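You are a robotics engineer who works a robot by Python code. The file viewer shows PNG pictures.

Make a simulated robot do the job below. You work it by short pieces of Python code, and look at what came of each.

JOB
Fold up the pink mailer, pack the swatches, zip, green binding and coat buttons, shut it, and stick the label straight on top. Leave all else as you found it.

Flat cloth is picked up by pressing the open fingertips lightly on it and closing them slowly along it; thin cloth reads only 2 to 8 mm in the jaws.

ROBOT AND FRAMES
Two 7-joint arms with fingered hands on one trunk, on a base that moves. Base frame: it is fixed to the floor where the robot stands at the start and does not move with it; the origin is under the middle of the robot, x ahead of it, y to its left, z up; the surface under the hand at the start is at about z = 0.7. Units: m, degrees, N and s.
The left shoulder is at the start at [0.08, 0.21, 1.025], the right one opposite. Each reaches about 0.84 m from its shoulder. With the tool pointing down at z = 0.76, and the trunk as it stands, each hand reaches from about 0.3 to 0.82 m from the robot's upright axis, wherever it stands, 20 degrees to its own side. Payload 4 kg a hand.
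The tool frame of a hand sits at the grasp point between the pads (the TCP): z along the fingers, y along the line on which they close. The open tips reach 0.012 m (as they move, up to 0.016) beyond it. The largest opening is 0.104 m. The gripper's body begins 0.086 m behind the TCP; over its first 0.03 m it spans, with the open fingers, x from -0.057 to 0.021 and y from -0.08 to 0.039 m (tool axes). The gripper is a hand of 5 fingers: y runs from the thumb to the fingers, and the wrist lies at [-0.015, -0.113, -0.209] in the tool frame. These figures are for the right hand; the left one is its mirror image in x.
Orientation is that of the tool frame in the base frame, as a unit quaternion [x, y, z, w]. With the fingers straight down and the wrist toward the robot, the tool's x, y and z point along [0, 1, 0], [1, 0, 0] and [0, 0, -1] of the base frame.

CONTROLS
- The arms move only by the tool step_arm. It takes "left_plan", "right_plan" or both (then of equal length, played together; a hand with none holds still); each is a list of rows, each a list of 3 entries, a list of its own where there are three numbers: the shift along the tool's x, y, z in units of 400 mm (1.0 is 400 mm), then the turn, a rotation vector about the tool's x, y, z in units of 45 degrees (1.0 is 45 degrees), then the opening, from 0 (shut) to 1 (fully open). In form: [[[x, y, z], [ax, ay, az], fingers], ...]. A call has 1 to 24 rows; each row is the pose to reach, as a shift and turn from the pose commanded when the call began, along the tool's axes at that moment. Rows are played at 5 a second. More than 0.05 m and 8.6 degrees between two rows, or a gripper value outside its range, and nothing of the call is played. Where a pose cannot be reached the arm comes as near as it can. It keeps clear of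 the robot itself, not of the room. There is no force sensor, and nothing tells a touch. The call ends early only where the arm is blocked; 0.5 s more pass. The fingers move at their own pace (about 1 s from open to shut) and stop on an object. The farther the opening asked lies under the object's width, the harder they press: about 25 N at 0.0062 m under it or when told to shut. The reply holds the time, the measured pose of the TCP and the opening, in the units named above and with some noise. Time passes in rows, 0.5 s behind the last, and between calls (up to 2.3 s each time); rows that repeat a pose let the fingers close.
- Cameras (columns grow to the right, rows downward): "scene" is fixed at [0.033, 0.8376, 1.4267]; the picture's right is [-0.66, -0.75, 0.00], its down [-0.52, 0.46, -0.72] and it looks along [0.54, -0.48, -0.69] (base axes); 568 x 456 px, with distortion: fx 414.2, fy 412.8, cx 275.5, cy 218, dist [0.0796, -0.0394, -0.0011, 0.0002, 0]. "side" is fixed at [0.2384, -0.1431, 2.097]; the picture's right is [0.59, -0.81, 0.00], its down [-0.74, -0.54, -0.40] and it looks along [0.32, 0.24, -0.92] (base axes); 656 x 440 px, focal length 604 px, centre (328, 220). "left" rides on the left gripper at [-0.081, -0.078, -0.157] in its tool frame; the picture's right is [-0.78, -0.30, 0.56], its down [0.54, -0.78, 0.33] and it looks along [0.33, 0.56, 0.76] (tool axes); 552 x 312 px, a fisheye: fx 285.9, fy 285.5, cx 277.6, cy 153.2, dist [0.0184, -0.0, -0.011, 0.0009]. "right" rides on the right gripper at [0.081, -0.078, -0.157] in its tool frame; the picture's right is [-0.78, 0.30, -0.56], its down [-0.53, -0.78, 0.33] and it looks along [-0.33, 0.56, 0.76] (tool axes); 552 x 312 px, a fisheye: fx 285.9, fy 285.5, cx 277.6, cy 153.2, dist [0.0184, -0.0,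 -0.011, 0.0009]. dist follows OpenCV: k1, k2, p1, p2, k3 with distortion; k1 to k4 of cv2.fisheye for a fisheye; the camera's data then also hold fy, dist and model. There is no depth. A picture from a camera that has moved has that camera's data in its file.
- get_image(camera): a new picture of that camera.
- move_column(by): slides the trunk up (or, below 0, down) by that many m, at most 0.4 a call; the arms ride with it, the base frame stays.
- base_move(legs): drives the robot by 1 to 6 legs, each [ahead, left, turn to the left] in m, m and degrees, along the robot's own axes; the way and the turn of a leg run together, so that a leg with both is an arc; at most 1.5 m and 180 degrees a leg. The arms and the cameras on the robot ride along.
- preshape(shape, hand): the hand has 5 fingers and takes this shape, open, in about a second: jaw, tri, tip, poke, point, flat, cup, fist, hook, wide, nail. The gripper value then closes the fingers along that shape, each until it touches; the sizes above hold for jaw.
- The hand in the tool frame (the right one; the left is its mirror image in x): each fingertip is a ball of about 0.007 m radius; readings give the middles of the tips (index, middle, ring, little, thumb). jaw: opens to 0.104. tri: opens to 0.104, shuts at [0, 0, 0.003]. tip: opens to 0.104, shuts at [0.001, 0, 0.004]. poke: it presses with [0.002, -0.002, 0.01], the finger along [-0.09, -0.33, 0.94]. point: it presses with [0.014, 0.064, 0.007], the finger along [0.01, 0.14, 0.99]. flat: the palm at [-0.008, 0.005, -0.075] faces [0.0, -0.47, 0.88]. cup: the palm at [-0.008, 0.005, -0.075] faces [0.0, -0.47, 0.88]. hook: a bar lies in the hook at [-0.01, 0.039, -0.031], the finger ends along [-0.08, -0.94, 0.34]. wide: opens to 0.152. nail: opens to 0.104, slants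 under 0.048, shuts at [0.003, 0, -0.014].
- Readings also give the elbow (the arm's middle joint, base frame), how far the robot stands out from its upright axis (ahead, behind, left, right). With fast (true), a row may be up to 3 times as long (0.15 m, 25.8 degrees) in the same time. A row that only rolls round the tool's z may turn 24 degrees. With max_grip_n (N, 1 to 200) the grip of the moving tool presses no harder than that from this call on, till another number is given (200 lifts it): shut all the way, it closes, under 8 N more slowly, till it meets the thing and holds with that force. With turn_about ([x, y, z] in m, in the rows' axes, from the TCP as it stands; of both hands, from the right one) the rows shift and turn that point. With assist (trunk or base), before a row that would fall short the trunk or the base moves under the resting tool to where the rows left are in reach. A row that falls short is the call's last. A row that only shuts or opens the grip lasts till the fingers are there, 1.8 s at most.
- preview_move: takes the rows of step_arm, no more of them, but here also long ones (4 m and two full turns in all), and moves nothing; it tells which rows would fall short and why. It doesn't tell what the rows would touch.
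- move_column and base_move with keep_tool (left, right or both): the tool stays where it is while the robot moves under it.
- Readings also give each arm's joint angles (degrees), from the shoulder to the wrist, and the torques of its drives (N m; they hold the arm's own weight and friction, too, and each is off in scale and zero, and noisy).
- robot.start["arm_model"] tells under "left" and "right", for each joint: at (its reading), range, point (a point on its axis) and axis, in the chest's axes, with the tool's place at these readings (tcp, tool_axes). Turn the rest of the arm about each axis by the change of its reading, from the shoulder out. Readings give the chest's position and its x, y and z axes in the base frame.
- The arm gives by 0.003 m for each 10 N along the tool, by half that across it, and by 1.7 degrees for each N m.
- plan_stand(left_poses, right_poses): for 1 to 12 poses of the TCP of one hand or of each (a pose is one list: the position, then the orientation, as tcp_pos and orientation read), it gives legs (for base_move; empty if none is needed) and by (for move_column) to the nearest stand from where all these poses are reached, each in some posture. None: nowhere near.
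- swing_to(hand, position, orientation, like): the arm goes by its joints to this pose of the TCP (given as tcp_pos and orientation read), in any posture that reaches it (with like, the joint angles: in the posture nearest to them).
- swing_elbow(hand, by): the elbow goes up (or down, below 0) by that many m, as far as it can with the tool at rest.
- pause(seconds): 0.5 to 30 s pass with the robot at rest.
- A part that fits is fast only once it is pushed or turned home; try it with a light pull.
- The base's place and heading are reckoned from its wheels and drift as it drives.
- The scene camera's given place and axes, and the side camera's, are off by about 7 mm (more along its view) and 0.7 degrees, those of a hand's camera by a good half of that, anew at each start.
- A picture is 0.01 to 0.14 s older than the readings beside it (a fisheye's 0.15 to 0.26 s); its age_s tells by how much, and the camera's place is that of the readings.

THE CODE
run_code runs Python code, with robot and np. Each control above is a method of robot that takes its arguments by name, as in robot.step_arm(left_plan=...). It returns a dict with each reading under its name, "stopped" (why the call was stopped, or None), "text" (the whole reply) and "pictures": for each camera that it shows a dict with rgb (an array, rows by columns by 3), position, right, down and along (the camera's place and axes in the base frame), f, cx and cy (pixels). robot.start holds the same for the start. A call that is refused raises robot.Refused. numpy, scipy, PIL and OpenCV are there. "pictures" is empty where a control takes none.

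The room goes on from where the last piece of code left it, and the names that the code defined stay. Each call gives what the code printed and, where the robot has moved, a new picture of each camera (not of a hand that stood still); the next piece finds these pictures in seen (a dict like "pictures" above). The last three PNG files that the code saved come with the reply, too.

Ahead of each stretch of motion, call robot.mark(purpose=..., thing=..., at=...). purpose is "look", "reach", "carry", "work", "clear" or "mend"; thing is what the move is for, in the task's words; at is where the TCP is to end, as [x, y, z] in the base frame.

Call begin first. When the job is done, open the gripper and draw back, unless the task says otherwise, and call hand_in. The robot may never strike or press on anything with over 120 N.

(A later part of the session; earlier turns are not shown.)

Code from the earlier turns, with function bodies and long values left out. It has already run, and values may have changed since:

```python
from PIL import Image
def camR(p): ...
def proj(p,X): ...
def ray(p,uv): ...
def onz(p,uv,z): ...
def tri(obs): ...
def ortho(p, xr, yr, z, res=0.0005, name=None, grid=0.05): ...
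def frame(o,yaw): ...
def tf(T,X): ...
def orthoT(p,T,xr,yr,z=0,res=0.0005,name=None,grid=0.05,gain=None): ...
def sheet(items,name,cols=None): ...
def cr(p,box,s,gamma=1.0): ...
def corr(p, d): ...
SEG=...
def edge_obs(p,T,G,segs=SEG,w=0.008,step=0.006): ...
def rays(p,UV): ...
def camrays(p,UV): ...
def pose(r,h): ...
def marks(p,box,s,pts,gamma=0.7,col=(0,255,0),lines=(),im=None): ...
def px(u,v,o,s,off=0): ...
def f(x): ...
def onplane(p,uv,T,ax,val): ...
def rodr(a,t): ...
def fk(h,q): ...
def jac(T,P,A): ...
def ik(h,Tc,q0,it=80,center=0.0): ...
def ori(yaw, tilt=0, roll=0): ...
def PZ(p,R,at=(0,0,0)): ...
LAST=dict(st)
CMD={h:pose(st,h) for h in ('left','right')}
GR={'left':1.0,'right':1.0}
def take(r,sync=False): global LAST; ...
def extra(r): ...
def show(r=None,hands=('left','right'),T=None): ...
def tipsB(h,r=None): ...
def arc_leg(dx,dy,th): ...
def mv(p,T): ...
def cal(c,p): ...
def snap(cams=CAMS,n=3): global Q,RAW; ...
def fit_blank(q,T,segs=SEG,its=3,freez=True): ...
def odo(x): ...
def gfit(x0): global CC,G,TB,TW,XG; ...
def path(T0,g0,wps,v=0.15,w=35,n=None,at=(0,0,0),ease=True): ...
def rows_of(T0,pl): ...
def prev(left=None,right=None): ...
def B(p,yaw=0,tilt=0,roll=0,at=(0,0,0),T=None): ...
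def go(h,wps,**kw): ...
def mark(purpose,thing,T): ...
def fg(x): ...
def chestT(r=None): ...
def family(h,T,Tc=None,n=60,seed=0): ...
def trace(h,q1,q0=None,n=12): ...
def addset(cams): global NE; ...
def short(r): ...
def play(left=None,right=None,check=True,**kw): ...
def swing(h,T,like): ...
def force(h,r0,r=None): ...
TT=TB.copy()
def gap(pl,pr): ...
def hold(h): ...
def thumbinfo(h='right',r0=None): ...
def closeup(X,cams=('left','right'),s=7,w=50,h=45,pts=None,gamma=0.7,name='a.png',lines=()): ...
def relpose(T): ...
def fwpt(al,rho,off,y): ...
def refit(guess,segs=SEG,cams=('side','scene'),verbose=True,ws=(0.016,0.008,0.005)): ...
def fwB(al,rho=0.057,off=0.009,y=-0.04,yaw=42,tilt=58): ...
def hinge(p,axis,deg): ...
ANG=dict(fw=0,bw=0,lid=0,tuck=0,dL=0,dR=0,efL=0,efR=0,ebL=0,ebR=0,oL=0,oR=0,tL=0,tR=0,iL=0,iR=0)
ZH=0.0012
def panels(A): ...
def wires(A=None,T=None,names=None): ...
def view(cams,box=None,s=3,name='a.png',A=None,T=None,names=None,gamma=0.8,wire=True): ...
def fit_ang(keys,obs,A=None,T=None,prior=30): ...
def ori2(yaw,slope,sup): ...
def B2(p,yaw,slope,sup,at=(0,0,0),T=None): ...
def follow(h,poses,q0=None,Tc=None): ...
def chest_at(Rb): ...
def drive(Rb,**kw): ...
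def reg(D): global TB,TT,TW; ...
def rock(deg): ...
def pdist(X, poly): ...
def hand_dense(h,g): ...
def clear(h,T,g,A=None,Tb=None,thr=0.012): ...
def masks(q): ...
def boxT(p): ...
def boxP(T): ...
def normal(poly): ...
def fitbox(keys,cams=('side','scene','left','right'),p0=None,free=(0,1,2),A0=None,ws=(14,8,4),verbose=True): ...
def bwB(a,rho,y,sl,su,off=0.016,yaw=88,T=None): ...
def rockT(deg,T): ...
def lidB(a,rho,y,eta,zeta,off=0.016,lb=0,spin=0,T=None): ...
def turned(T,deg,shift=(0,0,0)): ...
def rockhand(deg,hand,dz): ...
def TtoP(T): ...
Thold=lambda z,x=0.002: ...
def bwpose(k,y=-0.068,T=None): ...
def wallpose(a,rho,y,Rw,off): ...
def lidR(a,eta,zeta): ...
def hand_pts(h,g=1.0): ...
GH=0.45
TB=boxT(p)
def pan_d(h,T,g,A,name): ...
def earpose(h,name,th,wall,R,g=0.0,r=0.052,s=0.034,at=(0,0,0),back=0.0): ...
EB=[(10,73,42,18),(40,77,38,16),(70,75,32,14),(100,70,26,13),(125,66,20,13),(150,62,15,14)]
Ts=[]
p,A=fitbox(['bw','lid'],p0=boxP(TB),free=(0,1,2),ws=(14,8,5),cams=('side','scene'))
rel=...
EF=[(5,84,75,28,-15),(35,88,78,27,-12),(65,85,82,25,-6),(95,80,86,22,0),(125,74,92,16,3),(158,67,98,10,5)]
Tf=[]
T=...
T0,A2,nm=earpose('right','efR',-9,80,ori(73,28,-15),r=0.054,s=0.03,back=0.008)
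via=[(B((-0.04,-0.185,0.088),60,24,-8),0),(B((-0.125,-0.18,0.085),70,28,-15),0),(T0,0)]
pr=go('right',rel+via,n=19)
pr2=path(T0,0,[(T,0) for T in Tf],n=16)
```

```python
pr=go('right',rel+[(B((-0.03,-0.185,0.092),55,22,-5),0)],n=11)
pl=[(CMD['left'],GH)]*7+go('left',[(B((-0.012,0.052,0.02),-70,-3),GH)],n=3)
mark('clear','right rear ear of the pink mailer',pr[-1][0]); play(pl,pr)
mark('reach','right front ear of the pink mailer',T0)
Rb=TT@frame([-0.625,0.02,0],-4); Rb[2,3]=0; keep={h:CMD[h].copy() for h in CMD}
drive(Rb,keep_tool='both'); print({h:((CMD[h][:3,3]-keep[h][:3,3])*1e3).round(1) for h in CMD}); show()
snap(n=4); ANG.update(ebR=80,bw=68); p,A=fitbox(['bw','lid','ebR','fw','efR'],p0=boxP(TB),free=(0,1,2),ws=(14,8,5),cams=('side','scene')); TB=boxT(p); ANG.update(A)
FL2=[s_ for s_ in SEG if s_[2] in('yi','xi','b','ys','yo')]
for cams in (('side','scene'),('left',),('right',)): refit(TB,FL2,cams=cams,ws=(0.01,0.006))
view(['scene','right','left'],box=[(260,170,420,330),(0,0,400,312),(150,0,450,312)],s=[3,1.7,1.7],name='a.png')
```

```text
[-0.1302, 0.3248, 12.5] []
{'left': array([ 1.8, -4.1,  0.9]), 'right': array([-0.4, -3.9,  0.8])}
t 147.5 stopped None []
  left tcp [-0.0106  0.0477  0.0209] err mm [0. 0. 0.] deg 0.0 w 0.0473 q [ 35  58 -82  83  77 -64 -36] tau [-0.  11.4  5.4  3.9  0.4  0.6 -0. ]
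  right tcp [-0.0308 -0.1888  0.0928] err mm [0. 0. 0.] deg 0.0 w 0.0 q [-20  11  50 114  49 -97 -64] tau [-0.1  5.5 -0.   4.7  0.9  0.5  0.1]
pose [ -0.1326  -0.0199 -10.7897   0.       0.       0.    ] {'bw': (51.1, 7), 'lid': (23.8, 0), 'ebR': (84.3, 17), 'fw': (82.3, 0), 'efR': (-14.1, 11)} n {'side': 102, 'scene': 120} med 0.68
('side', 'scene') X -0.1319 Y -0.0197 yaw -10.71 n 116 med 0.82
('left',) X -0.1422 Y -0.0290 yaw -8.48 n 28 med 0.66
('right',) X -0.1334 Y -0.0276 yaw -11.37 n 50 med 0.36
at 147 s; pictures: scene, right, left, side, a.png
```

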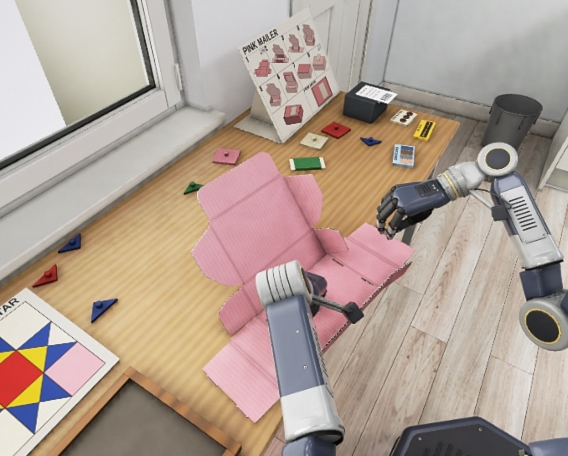

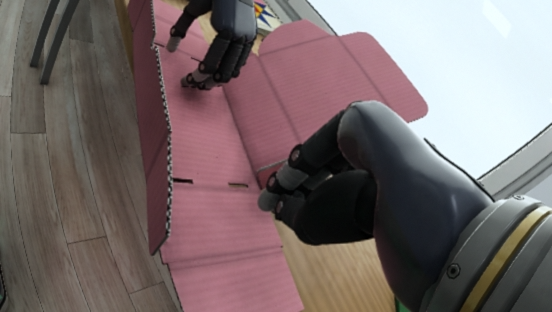

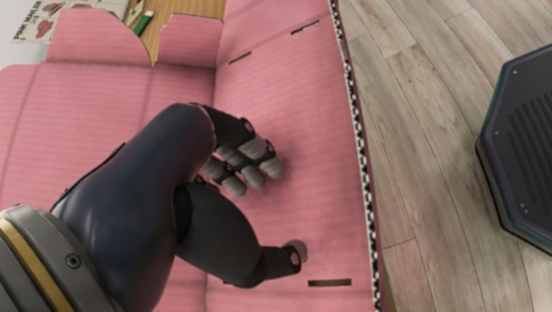

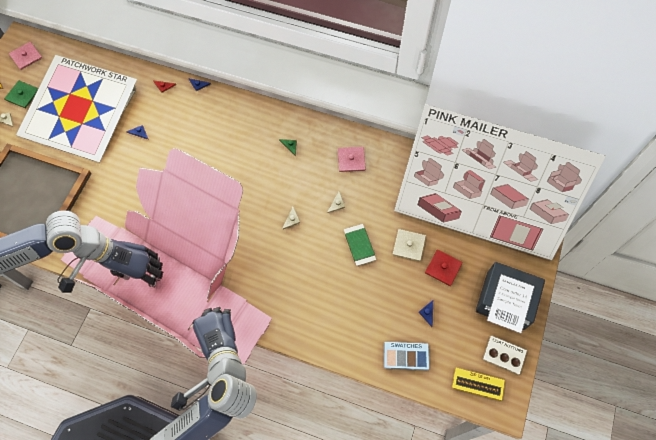

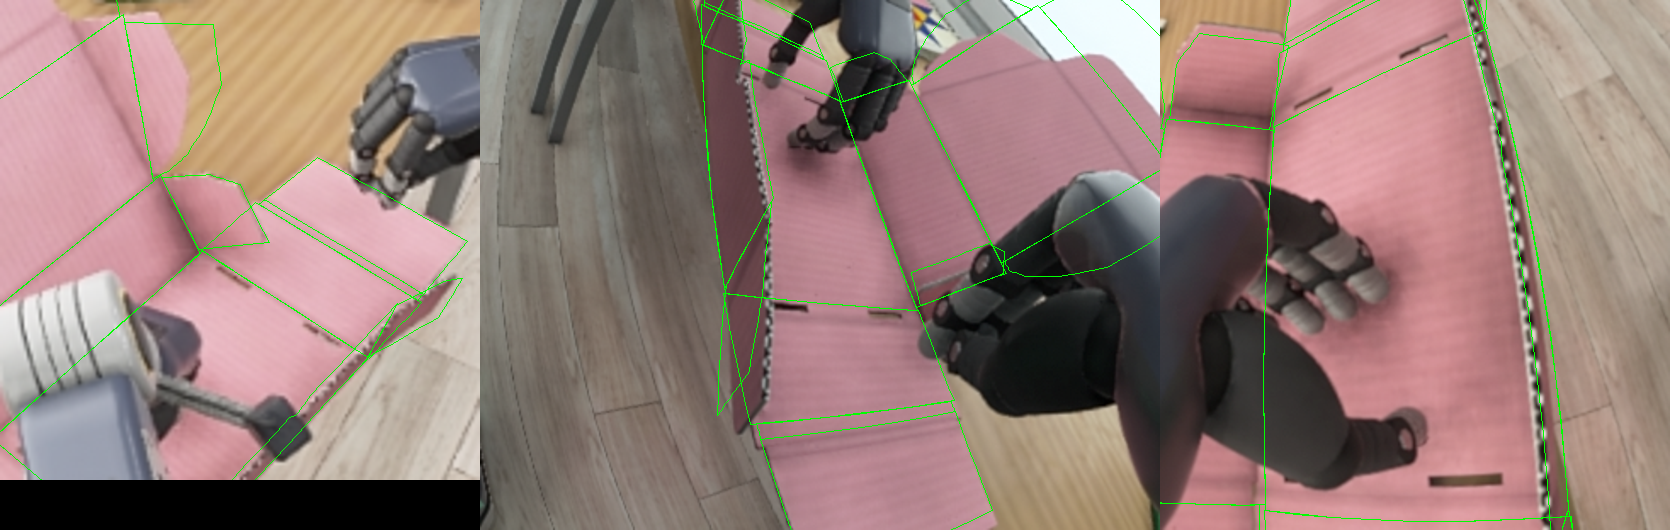

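```python
import inspect
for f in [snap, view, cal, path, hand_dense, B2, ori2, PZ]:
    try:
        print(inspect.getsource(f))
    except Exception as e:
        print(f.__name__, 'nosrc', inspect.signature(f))
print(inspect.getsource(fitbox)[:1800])
ANG.update(lid=0,bw=52,efR=-9)
snap(['scene','side','left','right'],3)
for c in ['scene','side','left','right']:
    print(c,Q[c]['rgb'].shape)
Image.fromarray(Q['scene']['rgb']).resize((1136,912),Image.LANCZOS).save('a.png')
Image.fromarray(Q['side']['rgb']).resize((1312,880),Image.LANCZOS).save('b.png')
Image.fromarray(np.vstack([Q['left']['rgb'],Q['right']['rgb']])).resize((1104,1248),Image.LANCZOS).save('c.png')
```

```text
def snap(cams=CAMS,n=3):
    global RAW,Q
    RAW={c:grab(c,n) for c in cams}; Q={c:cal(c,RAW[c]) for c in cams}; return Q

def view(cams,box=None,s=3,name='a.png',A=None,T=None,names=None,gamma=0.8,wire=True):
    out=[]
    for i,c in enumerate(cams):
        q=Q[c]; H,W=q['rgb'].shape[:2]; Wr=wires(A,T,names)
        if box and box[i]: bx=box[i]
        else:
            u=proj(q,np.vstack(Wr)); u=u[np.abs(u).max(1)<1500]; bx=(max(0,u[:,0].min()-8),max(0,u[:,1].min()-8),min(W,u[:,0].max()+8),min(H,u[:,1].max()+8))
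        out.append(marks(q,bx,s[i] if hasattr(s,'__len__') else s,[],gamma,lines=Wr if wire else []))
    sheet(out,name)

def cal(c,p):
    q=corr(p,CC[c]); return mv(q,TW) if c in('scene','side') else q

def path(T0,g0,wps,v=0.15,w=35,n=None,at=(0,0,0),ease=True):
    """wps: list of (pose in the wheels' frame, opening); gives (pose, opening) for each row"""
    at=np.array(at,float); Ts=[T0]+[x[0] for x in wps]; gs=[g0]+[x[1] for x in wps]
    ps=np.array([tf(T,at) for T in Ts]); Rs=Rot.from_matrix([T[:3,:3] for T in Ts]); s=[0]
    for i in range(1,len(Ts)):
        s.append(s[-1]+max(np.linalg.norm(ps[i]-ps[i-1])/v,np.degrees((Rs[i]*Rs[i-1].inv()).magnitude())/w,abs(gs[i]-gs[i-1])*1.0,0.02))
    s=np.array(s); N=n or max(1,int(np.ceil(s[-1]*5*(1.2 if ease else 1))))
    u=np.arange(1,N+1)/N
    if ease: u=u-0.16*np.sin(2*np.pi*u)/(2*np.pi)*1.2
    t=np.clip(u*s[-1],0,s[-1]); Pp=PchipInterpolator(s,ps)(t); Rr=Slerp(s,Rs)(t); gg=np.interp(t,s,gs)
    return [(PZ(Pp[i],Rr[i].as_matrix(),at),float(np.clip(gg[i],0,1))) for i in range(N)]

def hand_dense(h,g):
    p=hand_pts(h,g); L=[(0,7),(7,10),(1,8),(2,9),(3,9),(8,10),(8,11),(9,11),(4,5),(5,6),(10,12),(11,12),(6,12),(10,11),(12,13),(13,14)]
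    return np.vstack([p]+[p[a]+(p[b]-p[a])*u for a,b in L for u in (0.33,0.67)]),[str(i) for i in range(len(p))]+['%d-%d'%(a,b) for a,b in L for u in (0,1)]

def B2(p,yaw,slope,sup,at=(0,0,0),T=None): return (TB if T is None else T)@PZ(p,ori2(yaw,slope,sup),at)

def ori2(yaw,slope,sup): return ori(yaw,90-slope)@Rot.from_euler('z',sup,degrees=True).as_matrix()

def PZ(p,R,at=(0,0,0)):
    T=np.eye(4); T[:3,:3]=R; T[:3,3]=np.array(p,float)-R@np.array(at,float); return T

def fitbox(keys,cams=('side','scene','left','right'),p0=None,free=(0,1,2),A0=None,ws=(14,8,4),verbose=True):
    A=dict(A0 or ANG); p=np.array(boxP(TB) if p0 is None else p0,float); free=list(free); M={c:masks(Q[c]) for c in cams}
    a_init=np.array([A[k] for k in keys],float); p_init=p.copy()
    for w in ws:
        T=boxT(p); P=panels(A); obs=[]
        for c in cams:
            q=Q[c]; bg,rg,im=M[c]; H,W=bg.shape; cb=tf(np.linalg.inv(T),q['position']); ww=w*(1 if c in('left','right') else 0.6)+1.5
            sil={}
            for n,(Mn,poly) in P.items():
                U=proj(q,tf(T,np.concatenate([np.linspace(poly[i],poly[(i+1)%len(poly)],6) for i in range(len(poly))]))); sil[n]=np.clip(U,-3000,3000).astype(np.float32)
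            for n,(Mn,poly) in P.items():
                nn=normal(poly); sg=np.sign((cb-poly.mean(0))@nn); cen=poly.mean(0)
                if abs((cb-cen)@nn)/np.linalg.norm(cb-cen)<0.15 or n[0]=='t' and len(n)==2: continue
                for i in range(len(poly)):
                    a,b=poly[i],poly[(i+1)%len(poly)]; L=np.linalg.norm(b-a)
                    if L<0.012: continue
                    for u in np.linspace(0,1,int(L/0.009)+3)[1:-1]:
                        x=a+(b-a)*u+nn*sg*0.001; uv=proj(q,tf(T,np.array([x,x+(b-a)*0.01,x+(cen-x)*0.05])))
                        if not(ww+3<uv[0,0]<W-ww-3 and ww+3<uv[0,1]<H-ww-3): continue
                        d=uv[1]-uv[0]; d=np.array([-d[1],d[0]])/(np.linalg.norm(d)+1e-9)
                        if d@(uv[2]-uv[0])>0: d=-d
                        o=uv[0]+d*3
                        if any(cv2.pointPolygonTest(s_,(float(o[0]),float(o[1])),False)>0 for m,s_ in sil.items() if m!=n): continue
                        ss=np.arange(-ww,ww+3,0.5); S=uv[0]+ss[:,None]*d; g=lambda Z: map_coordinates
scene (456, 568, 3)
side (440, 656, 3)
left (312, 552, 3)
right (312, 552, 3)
at 147 s; pictures: a.png, b.png, c.png
```

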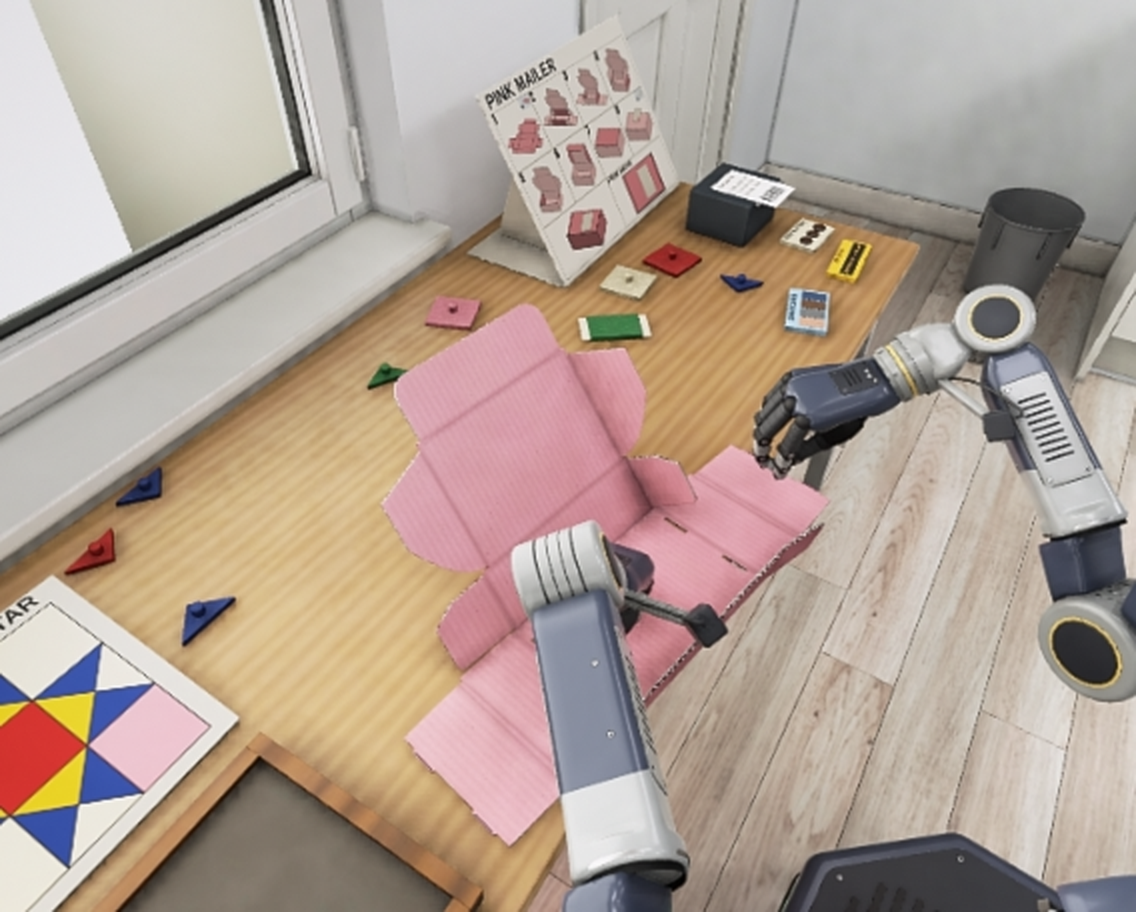

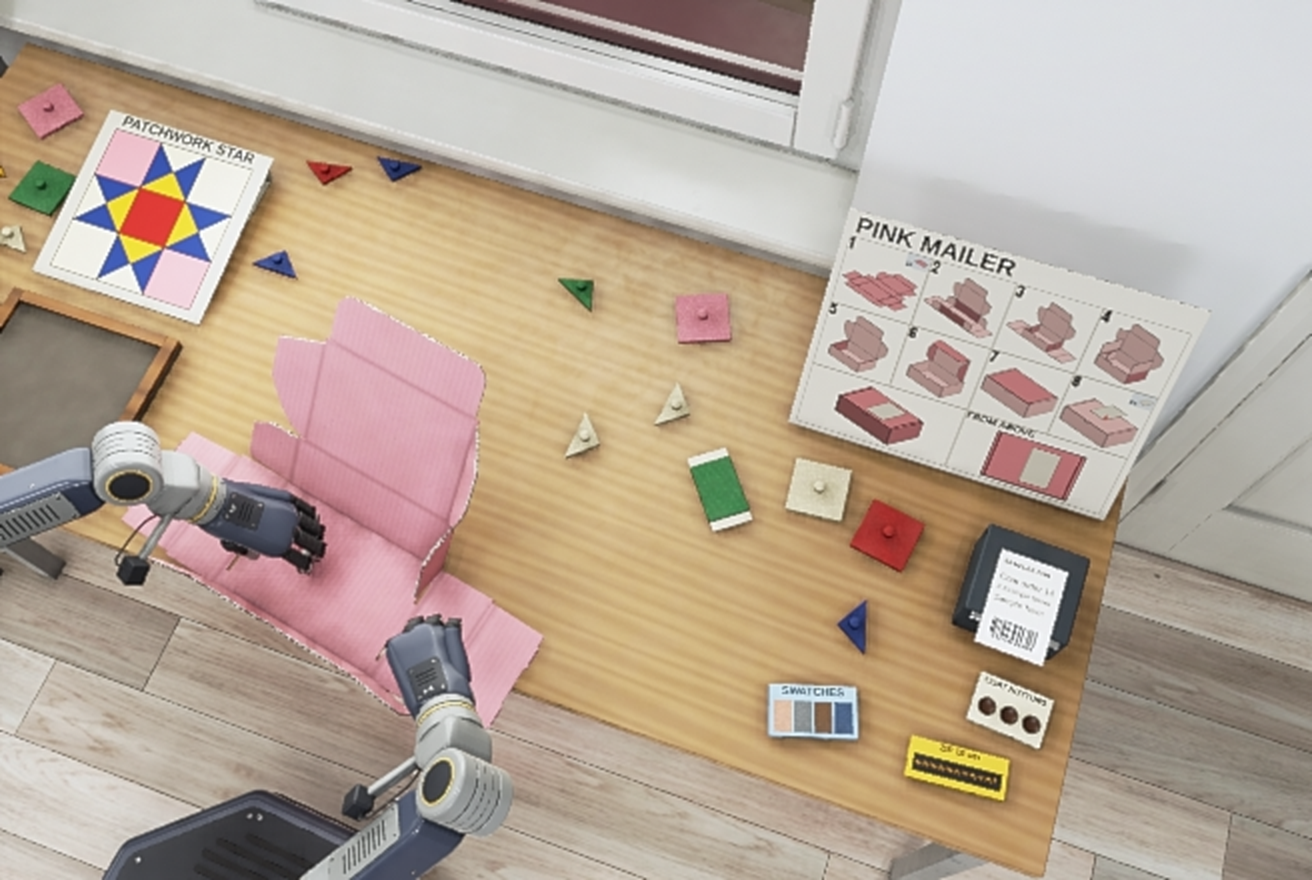

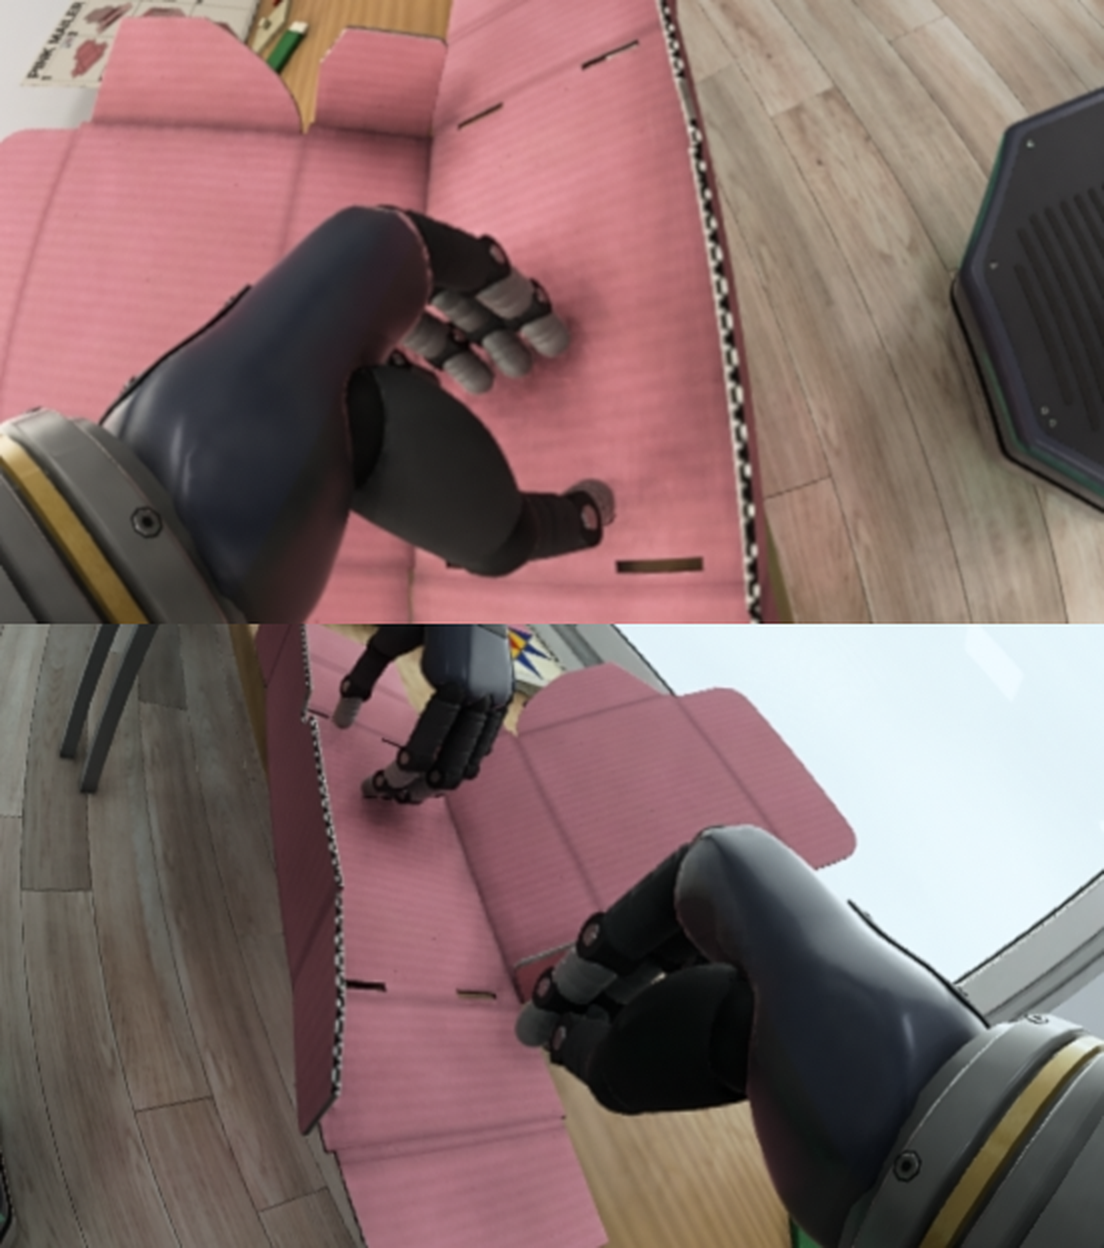

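```python
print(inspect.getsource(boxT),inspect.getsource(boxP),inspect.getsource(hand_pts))
pf,Af=fitbox(['bw','dR','ebR','fw','efR'],cams=('side','scene'))
pl_,Al=fitbox(['bw','dR','ebR','fw'],cams=('left',),p0=pf+np.array([0,-0.007,0,0,0,0]),A0=Af,ws=(8,4))
pr_,Ar=fitbox(['bw','fw','efR'],cams=('right',),p0=pf+np.array([0,-0.007,0,0,0,0]),A0=Af,ws=(8,4))
ph,Ah=fitbox(['bw','dR','ebR','fw','efR'],cams=('left','right'),p0=pf+np.array([0,-0.007,0,0,0,0]),A0=Af,ws=(8,4))
view(['left','right'],box=[(0,0,552,312)]*2,s=2,name='a.png',A=Ah,T=boxT(ph))
view(['side','scene'],s=3,name='b.png',A=Af,T=boxT(pf))
```

```text
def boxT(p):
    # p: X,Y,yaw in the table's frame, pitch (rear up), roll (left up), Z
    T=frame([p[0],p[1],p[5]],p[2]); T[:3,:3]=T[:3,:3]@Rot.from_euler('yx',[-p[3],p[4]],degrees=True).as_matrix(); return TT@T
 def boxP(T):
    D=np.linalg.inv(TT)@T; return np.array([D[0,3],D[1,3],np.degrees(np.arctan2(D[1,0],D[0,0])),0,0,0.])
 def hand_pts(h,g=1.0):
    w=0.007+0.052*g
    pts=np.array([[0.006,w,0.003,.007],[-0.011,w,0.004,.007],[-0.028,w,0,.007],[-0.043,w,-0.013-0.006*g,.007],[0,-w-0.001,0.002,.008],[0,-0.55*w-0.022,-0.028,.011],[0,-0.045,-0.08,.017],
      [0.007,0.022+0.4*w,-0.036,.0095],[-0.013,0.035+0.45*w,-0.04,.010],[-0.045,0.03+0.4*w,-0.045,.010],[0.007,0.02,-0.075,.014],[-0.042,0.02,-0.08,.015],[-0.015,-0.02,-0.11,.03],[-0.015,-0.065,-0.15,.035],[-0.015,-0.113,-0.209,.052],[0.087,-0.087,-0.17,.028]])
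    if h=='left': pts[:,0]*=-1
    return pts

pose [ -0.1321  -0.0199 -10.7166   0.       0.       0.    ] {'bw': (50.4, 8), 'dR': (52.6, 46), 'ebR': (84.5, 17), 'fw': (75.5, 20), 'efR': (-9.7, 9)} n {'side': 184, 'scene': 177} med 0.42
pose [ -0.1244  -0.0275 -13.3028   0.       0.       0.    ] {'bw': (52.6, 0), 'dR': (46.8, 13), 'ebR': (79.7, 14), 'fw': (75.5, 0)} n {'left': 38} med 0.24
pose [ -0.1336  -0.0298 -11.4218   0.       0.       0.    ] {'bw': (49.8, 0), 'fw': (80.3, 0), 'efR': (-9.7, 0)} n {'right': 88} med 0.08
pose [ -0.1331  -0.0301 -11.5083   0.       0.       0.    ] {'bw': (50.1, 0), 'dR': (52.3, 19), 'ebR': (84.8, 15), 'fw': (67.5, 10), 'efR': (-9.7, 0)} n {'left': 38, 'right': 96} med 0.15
at 147 s; pictures: b.png
```

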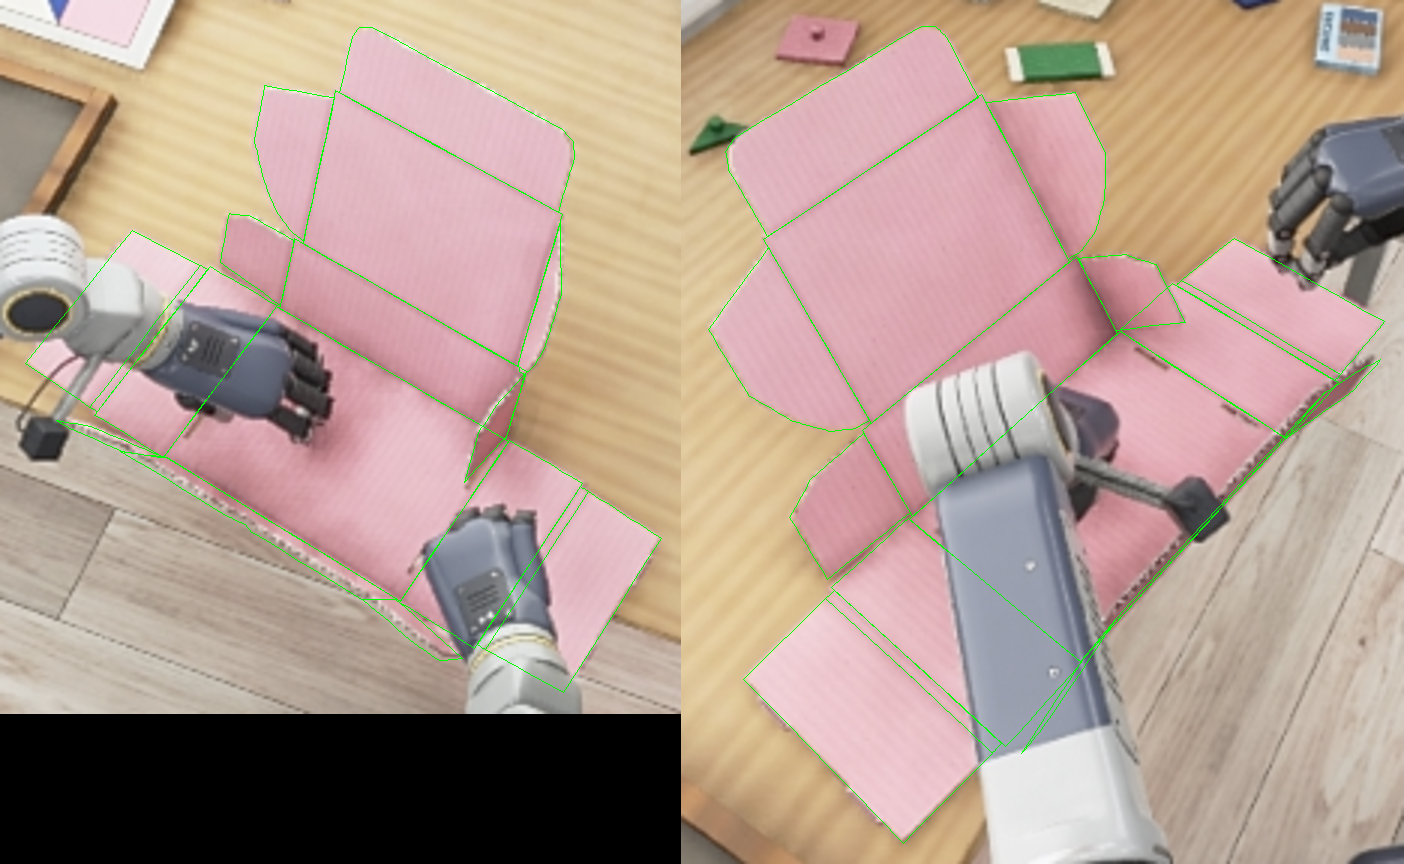

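```python
D=boxT(ph)@np.linalg.inv(boxT(pf)); TB=boxT(pf); reg(D)
ANG.update(bw=50.3,dR=52,ebR=84.5,fw=81,efR=-9.5,lid=0)
view(['left','right'],box=[(0,0,552,312)]*2,s=2,name='c.png')
show()
print(LAST.keys())
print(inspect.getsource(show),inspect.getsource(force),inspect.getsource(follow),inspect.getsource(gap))
```

```text
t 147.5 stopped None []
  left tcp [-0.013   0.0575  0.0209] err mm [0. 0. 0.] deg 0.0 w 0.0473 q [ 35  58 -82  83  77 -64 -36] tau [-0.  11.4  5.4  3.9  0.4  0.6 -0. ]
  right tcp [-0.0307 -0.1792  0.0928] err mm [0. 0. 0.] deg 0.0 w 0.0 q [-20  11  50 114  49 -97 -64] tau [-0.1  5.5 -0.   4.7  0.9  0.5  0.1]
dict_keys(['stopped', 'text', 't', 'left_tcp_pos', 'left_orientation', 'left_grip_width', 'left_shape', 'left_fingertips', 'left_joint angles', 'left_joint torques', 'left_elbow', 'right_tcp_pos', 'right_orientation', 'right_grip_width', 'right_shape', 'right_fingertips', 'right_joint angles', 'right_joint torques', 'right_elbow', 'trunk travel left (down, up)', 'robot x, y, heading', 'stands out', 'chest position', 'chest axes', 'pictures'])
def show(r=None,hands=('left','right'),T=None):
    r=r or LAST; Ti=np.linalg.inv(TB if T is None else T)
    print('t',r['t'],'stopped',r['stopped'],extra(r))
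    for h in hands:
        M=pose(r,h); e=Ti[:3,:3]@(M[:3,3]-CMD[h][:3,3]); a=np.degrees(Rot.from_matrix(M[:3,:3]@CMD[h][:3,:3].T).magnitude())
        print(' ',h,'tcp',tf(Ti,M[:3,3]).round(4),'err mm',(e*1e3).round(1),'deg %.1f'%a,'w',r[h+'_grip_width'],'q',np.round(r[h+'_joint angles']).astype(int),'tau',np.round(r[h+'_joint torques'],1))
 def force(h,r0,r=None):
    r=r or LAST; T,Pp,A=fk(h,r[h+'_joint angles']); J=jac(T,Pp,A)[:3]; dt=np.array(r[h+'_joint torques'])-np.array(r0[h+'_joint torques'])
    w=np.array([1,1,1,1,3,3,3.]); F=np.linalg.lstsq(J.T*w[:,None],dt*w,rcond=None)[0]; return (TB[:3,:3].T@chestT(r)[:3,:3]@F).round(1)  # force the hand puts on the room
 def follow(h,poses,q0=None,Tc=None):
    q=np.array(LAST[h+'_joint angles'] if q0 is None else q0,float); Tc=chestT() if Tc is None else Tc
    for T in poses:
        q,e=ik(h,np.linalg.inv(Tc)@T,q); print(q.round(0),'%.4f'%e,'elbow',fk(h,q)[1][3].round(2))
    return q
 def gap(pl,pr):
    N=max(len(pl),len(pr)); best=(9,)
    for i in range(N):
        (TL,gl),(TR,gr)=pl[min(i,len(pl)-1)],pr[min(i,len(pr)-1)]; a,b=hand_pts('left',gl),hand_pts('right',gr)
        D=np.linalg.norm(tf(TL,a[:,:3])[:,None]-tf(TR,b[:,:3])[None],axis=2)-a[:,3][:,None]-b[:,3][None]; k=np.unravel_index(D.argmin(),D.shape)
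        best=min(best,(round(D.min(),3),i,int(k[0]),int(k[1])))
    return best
at 147 s; pictures: none, as the robot has not moved
```

```python
view(['left'],box=[(0,0,552,312)],s=2,name='a.png')
view(['right'],box=[(0,0,552,312)],s=2,name='b.png')
```

```text
at 147 s; pictures: a.png, b.png
```

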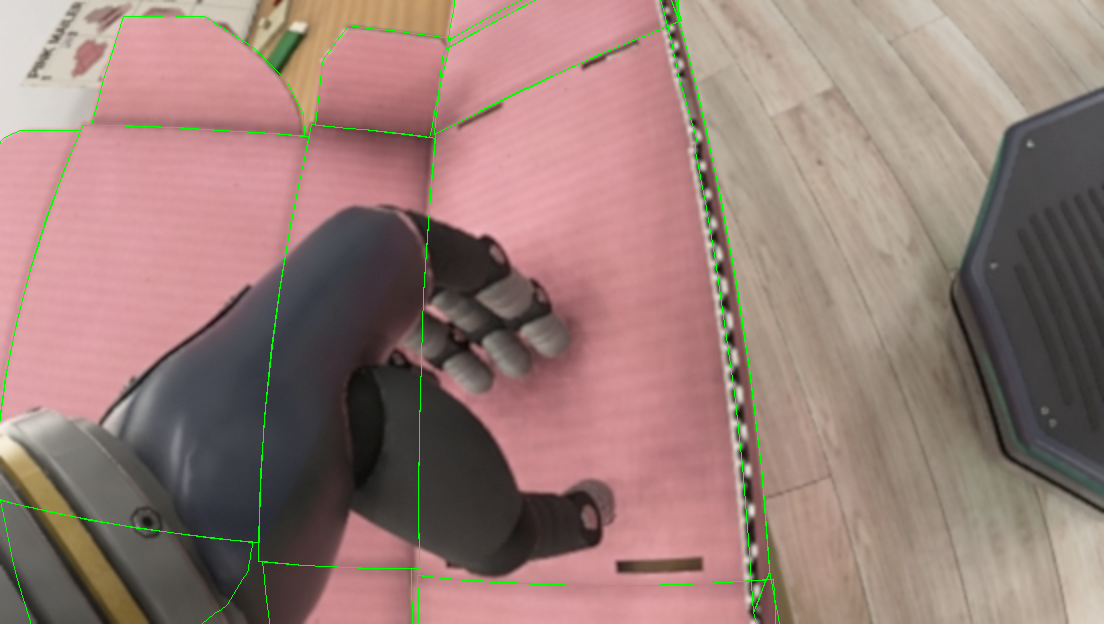

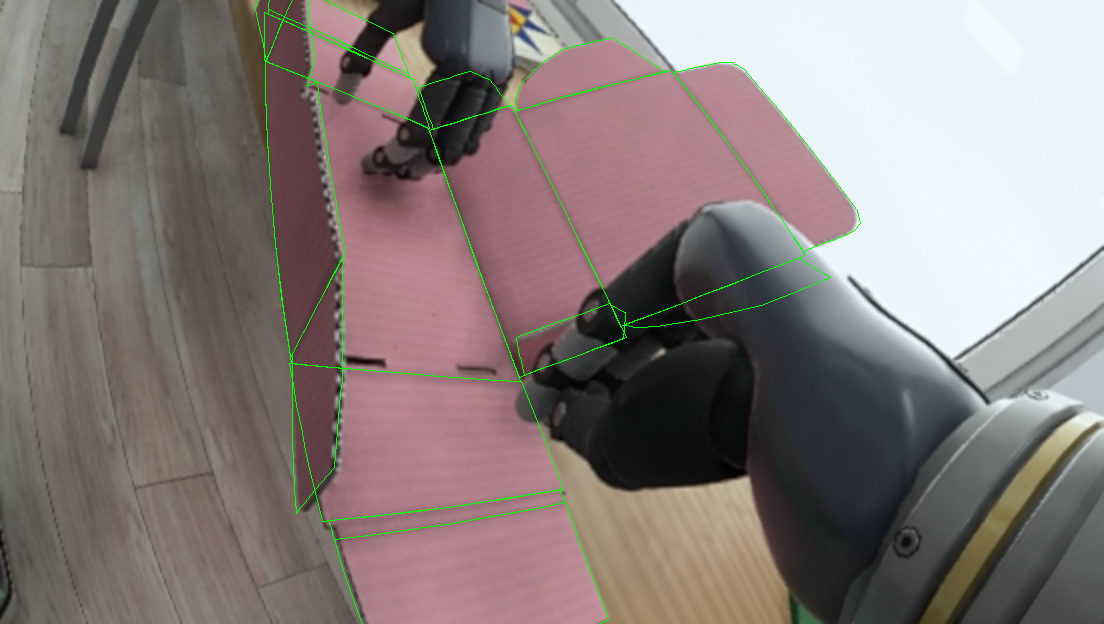

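```python
def wof(g): return 0.007+0.052*g
def IDX(h,g): return np.array([0.006*(1 if h=='right' else -1),wof(g),0.003])
def THB(g): return np.array([0,-wof(g)-0.001,0.002])
def frontear(h,th,wall,r,s,yaw,tilt,roll=0,g=None,back=0.0):
    name='efR' if h=='right' else 'efL'; sy=-1 if h=='right' else 1
    A=dict(ANG); A[name]=th; A['fw']=wall; P=panels(A); M=P[name][0]
    p=tf(M,[-(0.0742+s),sy*(0.1128+r),ZH])-M[:3,2]*(0.0015+0.007+back); R=ori(yaw,tilt,roll)
    if g is None:
        W=P['fw'][0]; w0=tf(W,[-0.1,0,ZH]); n=-W[:3,2]
        gs=np.linspace(0,1,201); d=[(p+R@(THB(x)-IDX(h,x))-w0)@n-0.009 for x in gs]; g=float(np.interp(0,d,gs))
    T=TB@PZ(p,R,IDX(h,g)); return T,g,A
GH=0.45
ThL=B((-0.012,0.052,0.0065),-70,-3)
spec=[(-9,81,.052,.042,15,18,0.5,0.010),(20,85,.05,.042,12,16,0.5,0),(50,88,.048,.043,6,14,0.5,0),(80,87,.048,.044,-2,12,0.55,0),(102,86,.052,.045,-8,10,None,0),(120,86,.056,.046,-8,8,None,0),(138,86,.056,.046,-8,6,None,0),(153,86,.056,.046,-8,5,None,0)]
W=[]
for th,wall,r,s,yaw,tilt,g,back in spec:
    T,g,A=frontear('right',th,wall,r,s,yaw,tilt,g=g,back=back); W.append((T,g))
    Tb=np.linalg.inv(TB)@T
    print(th,'g %.2f'%g,'thumb',tf(Tb,THB(g)).round(3),'idx',tf(Tb,IDX('right',g)).round(3),clear('right',T,g,A,thr=0.004),gap([(ThL,GH)],[(T,g)]))
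follow('right',[w[0] for w in W])
print(clear('right',CMD['right'],0))
```

```text
-9 g 0.50 thumb [-0.167 -0.184  0.019] idx [-0.107 -0.161  0.039] {'efR': (-1, '1-8')} (np.float64(0.187), 0, 7, 0)
20 g 0.50 thumb [-0.131 -0.182  0.026] idx [-0.069 -0.163  0.044] {'efR': (-1, '1-8')} (np.float64(0.173), 0, 7, 0)
50 g 0.50 thumb [-0.109 -0.163  0.03 ] idx [-0.044 -0.15   0.045] {'efR': (0, '0')} (np.float64(0.147), 0, 15, 15)
80 g 0.55 thumb [-0.102 -0.133  0.034] idx [-0.031 -0.13   0.048] {'efR': (-1, '0-7')} (np.float64(0.097), 0, 15, 15)
102 g 0.45 thumb [-0.086 -0.108  0.04 ] idx [-0.025 -0.11   0.05 ] {'fw': (0, '4'), 'efR': (-1, '0-7')} (np.float64(0.057), 0, 15, 15)
120 g 0.45 thumb [-0.086 -0.09   0.043] idx [-0.025 -0.092  0.051] {'fw': (0, '4'), 'efR': (-1, '0-7')} (np.float64(0.041), 0, 15, 15)
138 g 0.36 thumb [-0.086 -0.076  0.046] idx [-0.034 -0.077  0.05 ] {'fw': (0, '4'), 'efR': (0, '0')} (np.float64(0.03), 0, 15, 15)
153 g 0.26 thumb [-0.086 -0.067  0.047] idx [-0.044 -0.067  0.049] {'fw': (0, '4'), 'efR': (0, '0')} (np.float64(0.024), 0, 15, 15)
[ -5. -41.   1. 134.   6. -38.  -6.] 0.0000 elbow [-0.13 -0.23 -0.21]
[ -1. -28.  -2. 132.   1. -51.  -3.] 0.0001 elbow [-0.08 -0.22 -0.26]
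[  2. -19. -13. 129. -13. -59.  10.] 0.0000 elbow [-0.04 -0.21 -0.28]
[  1. -11. -24. 124. -28. -71.  28.] 0.0000 elbow [ 0.01 -0.22 -0.29]
[ -1.  -1. -31. 119. -33. -83.  39.] 0.0002 elbow [ 0.06 -0.22 -0.3 ]
[ -2.   4. -32. 117. -31. -88.  42.] 0.0000 elbow [ 0.08 -0.22 -0.3 ]
[ -4.   7. -34. 116. -29. -93.  44.] 0.0000 elbow [ 0.1  -0.22 -0.3 ]
[ -6.   9. -34. 115. -29. -95.  46.] 0.0000 elbow [ 0.11 -0.22 -0.3 ]
{}
at 147 s; pictures: none, as the robot has not moved
```

```python
T0,g0=W[0]
Tv=B((-0.105,-0.178,0.094),28,20); Tv2=TB@PZ(tf(np.linalg.inv(TB),T0[:3,3])+[-0.002,0,0.035],ori(17,18))
pr=go('right',[(Tv,0.15),(Tv2,0.4),(T0,g0)],v=0.12,w=35)
for T,g in pr: print(tf(np.linalg.inv(TB),T[:3,3]).round(3),round(g,2),clear('right',T,g,thr=0.008))
pl=go('left',[(ThL,GH)],n=5); pl=[(CMD['left'],GH)]*(len(pr)-5)+pl
pf_=path(T0,g0,W[1:],v=0.05,w=25,at=IDX('right',0.45)); print(len(pr),len(pf_))
print(robot.preview_move(right_plan=rows_of(CMD['right'],pr),left_plan=rows_of(CMD['left'],pl))['text'][:300])
```

```text
[-0.043 -0.179  0.093] 0.03 {}
[-0.057 -0.179  0.094] 0.05 {}
[-0.073 -0.179  0.094] 0.08 {}
[-0.09  -0.179  0.094] 0.12 {}
[-0.108 -0.178  0.094] 0.17 {}
[-0.13  -0.176  0.081] 0.3 {}
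[-0.139 -0.175  0.065] 0.41 {}
[-0.138 -0.175  0.049] 0.45 {'efR': (4, '1')}
[-0.137 -0.175  0.031] 0.5 {'efR': (-2, '1-8')}
9 19
every row is in reach
left fingertips at the last pose, as now bent (base frame): [[0.347, 0.443, 0.702], [0.363, 0.45, 0.702], [0.377, 0.456, 0.706], [0.393, 0.461, 0.719], [0.326, 0.501, 0.707]]
right fingertips at the last pose, as now bent (base frame): [[0.234, 0.239, 0.73], [0.249, 0.226, 0.73
at 147 s; pictures: scene, side
```

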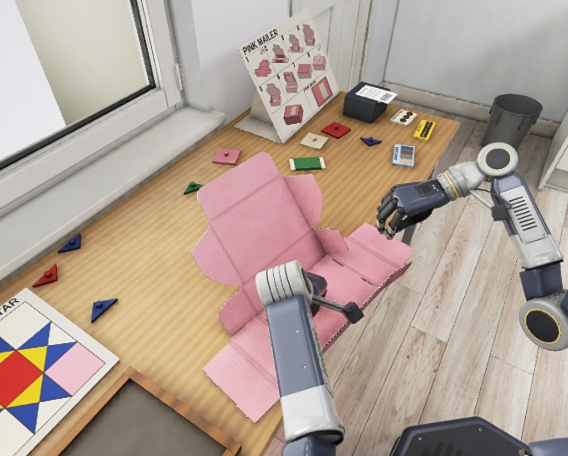

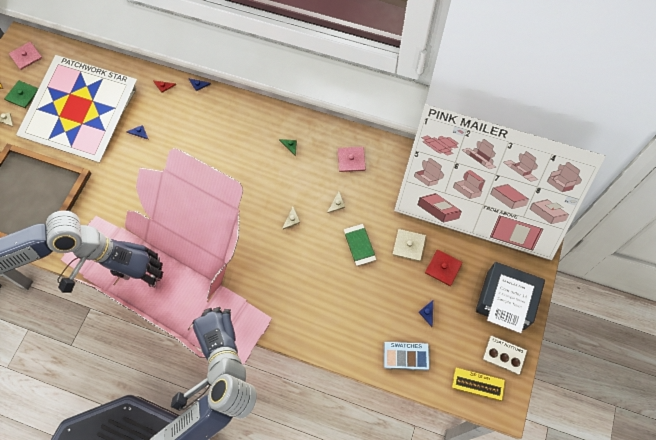

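```python
def quant(pl,g0,st=0.032):
    out=[]; g=g0; gl=pl[-1][1]
    for i,(T,x) in enumerate(pl):
        if abs(x-g)>=st: g=x
        out.append([T,g])
    if abs(out[-1][1]-gl)>1e-6:
        k=len(out)-1; v=out[-1][1]
        while k>=0 and out[k][1]==v: k-=1
        if k>=0 or abs(v-g0)>1e-6:
            for j in range(k+1,len(out)): out[j][1]=gl
    return [tuple(o) for o in out]
T0,g0,_=frontear('right',-9,81,.052,.042,15,18,g=0.5,back=0.017)
Tv2=TB@PZ(tf(np.linalg.inv(TB),T0[:3,3])+[0.0,0,0.04],ori(17,18))
pr=go('right',[(Tv,0.15),(Tv2,0.4),(T0,g0)],v=0.12,w=35)
pl=go('left',[(ThL,GH)],n=5); pl=[(CMD['left'],GH)]*(len(pr)-5)+pl
pf_=path(T0,g0,W[1:],v=0.05,w=25,at=IDX('right',0.45))
r0=LAST
mark('reach','front right ear of the pink mailer',T0)
play(left=pl,right=quant(pr,GR['right'])); show(); print(force('left',r0))
mark('work','front right ear of the pink mailer',W[-1][0])
play(right=quant(pf_,g0),max_grip_n=8); show(); print(force('left',r0))
snap(); A=dict(ANG,efR=153,fw=86)
view(['side','scene'],s=2.6,name='a.png',A=A); view(['left'],box=[(0,0,552,312)],s=2,name='b.png',A=A); view(['right'],box=[(0,0,552,312)],s=2,name='c.png',A=A)
```

```text
t 149.7 stopped None ["left joints allow a turn about the tool's z of: [130.0, -130.0]", "right joints allow a turn about the tool's z of: [20.0, -120.0]"]
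  left tcp [-0.0107  0.0522  0.0139] err mm [1.3 0.2 7.4] deg 1.1 w 0.0462 q [ 35  57 -82  82  76 -63 -38] tau [-0.3  7.   0.   1.3 -0.9 -0.4 -0.2]
  right tcp [-0.1437 -0.1732  0.0324] err mm [-0.4  1.1  2.2] deg 0.2 w 0.0478 q [ -9 -43   3 134   3 -36  -2] tau [-0.2 -2.7  0.8  6.7  0.1  1.  -0. ]
[  1.2  -1.3 -17.6]
t 154.3 stopped None ["right joints allow a turn about the tool's z of: [30.0, -260.0]"]
  left tcp [-0.0116  0.0507  0.0151] err mm [ 0.4 -1.3  8.6] deg 1.5 w 0.0481 q [ 35  57 -82  82  76 -63 -38] tau [-0.5  7.3 -0.3  0.5 -1.1 -1.  -0.2]
  right tcp [-0.0659 -0.0699  0.0528] err mm [-0.3 -0.   2.2] deg 0.4 w 0.0301 q [-16   8 -23 116 -30 -94  44] tau [-0.5  5.7  0.4  4.7 -0.5  0.8  0.1]
[ -0.1   0.3 -18.2]
at 154 s; pictures: scene, right, left, side, a.png, b.png, c.png
```

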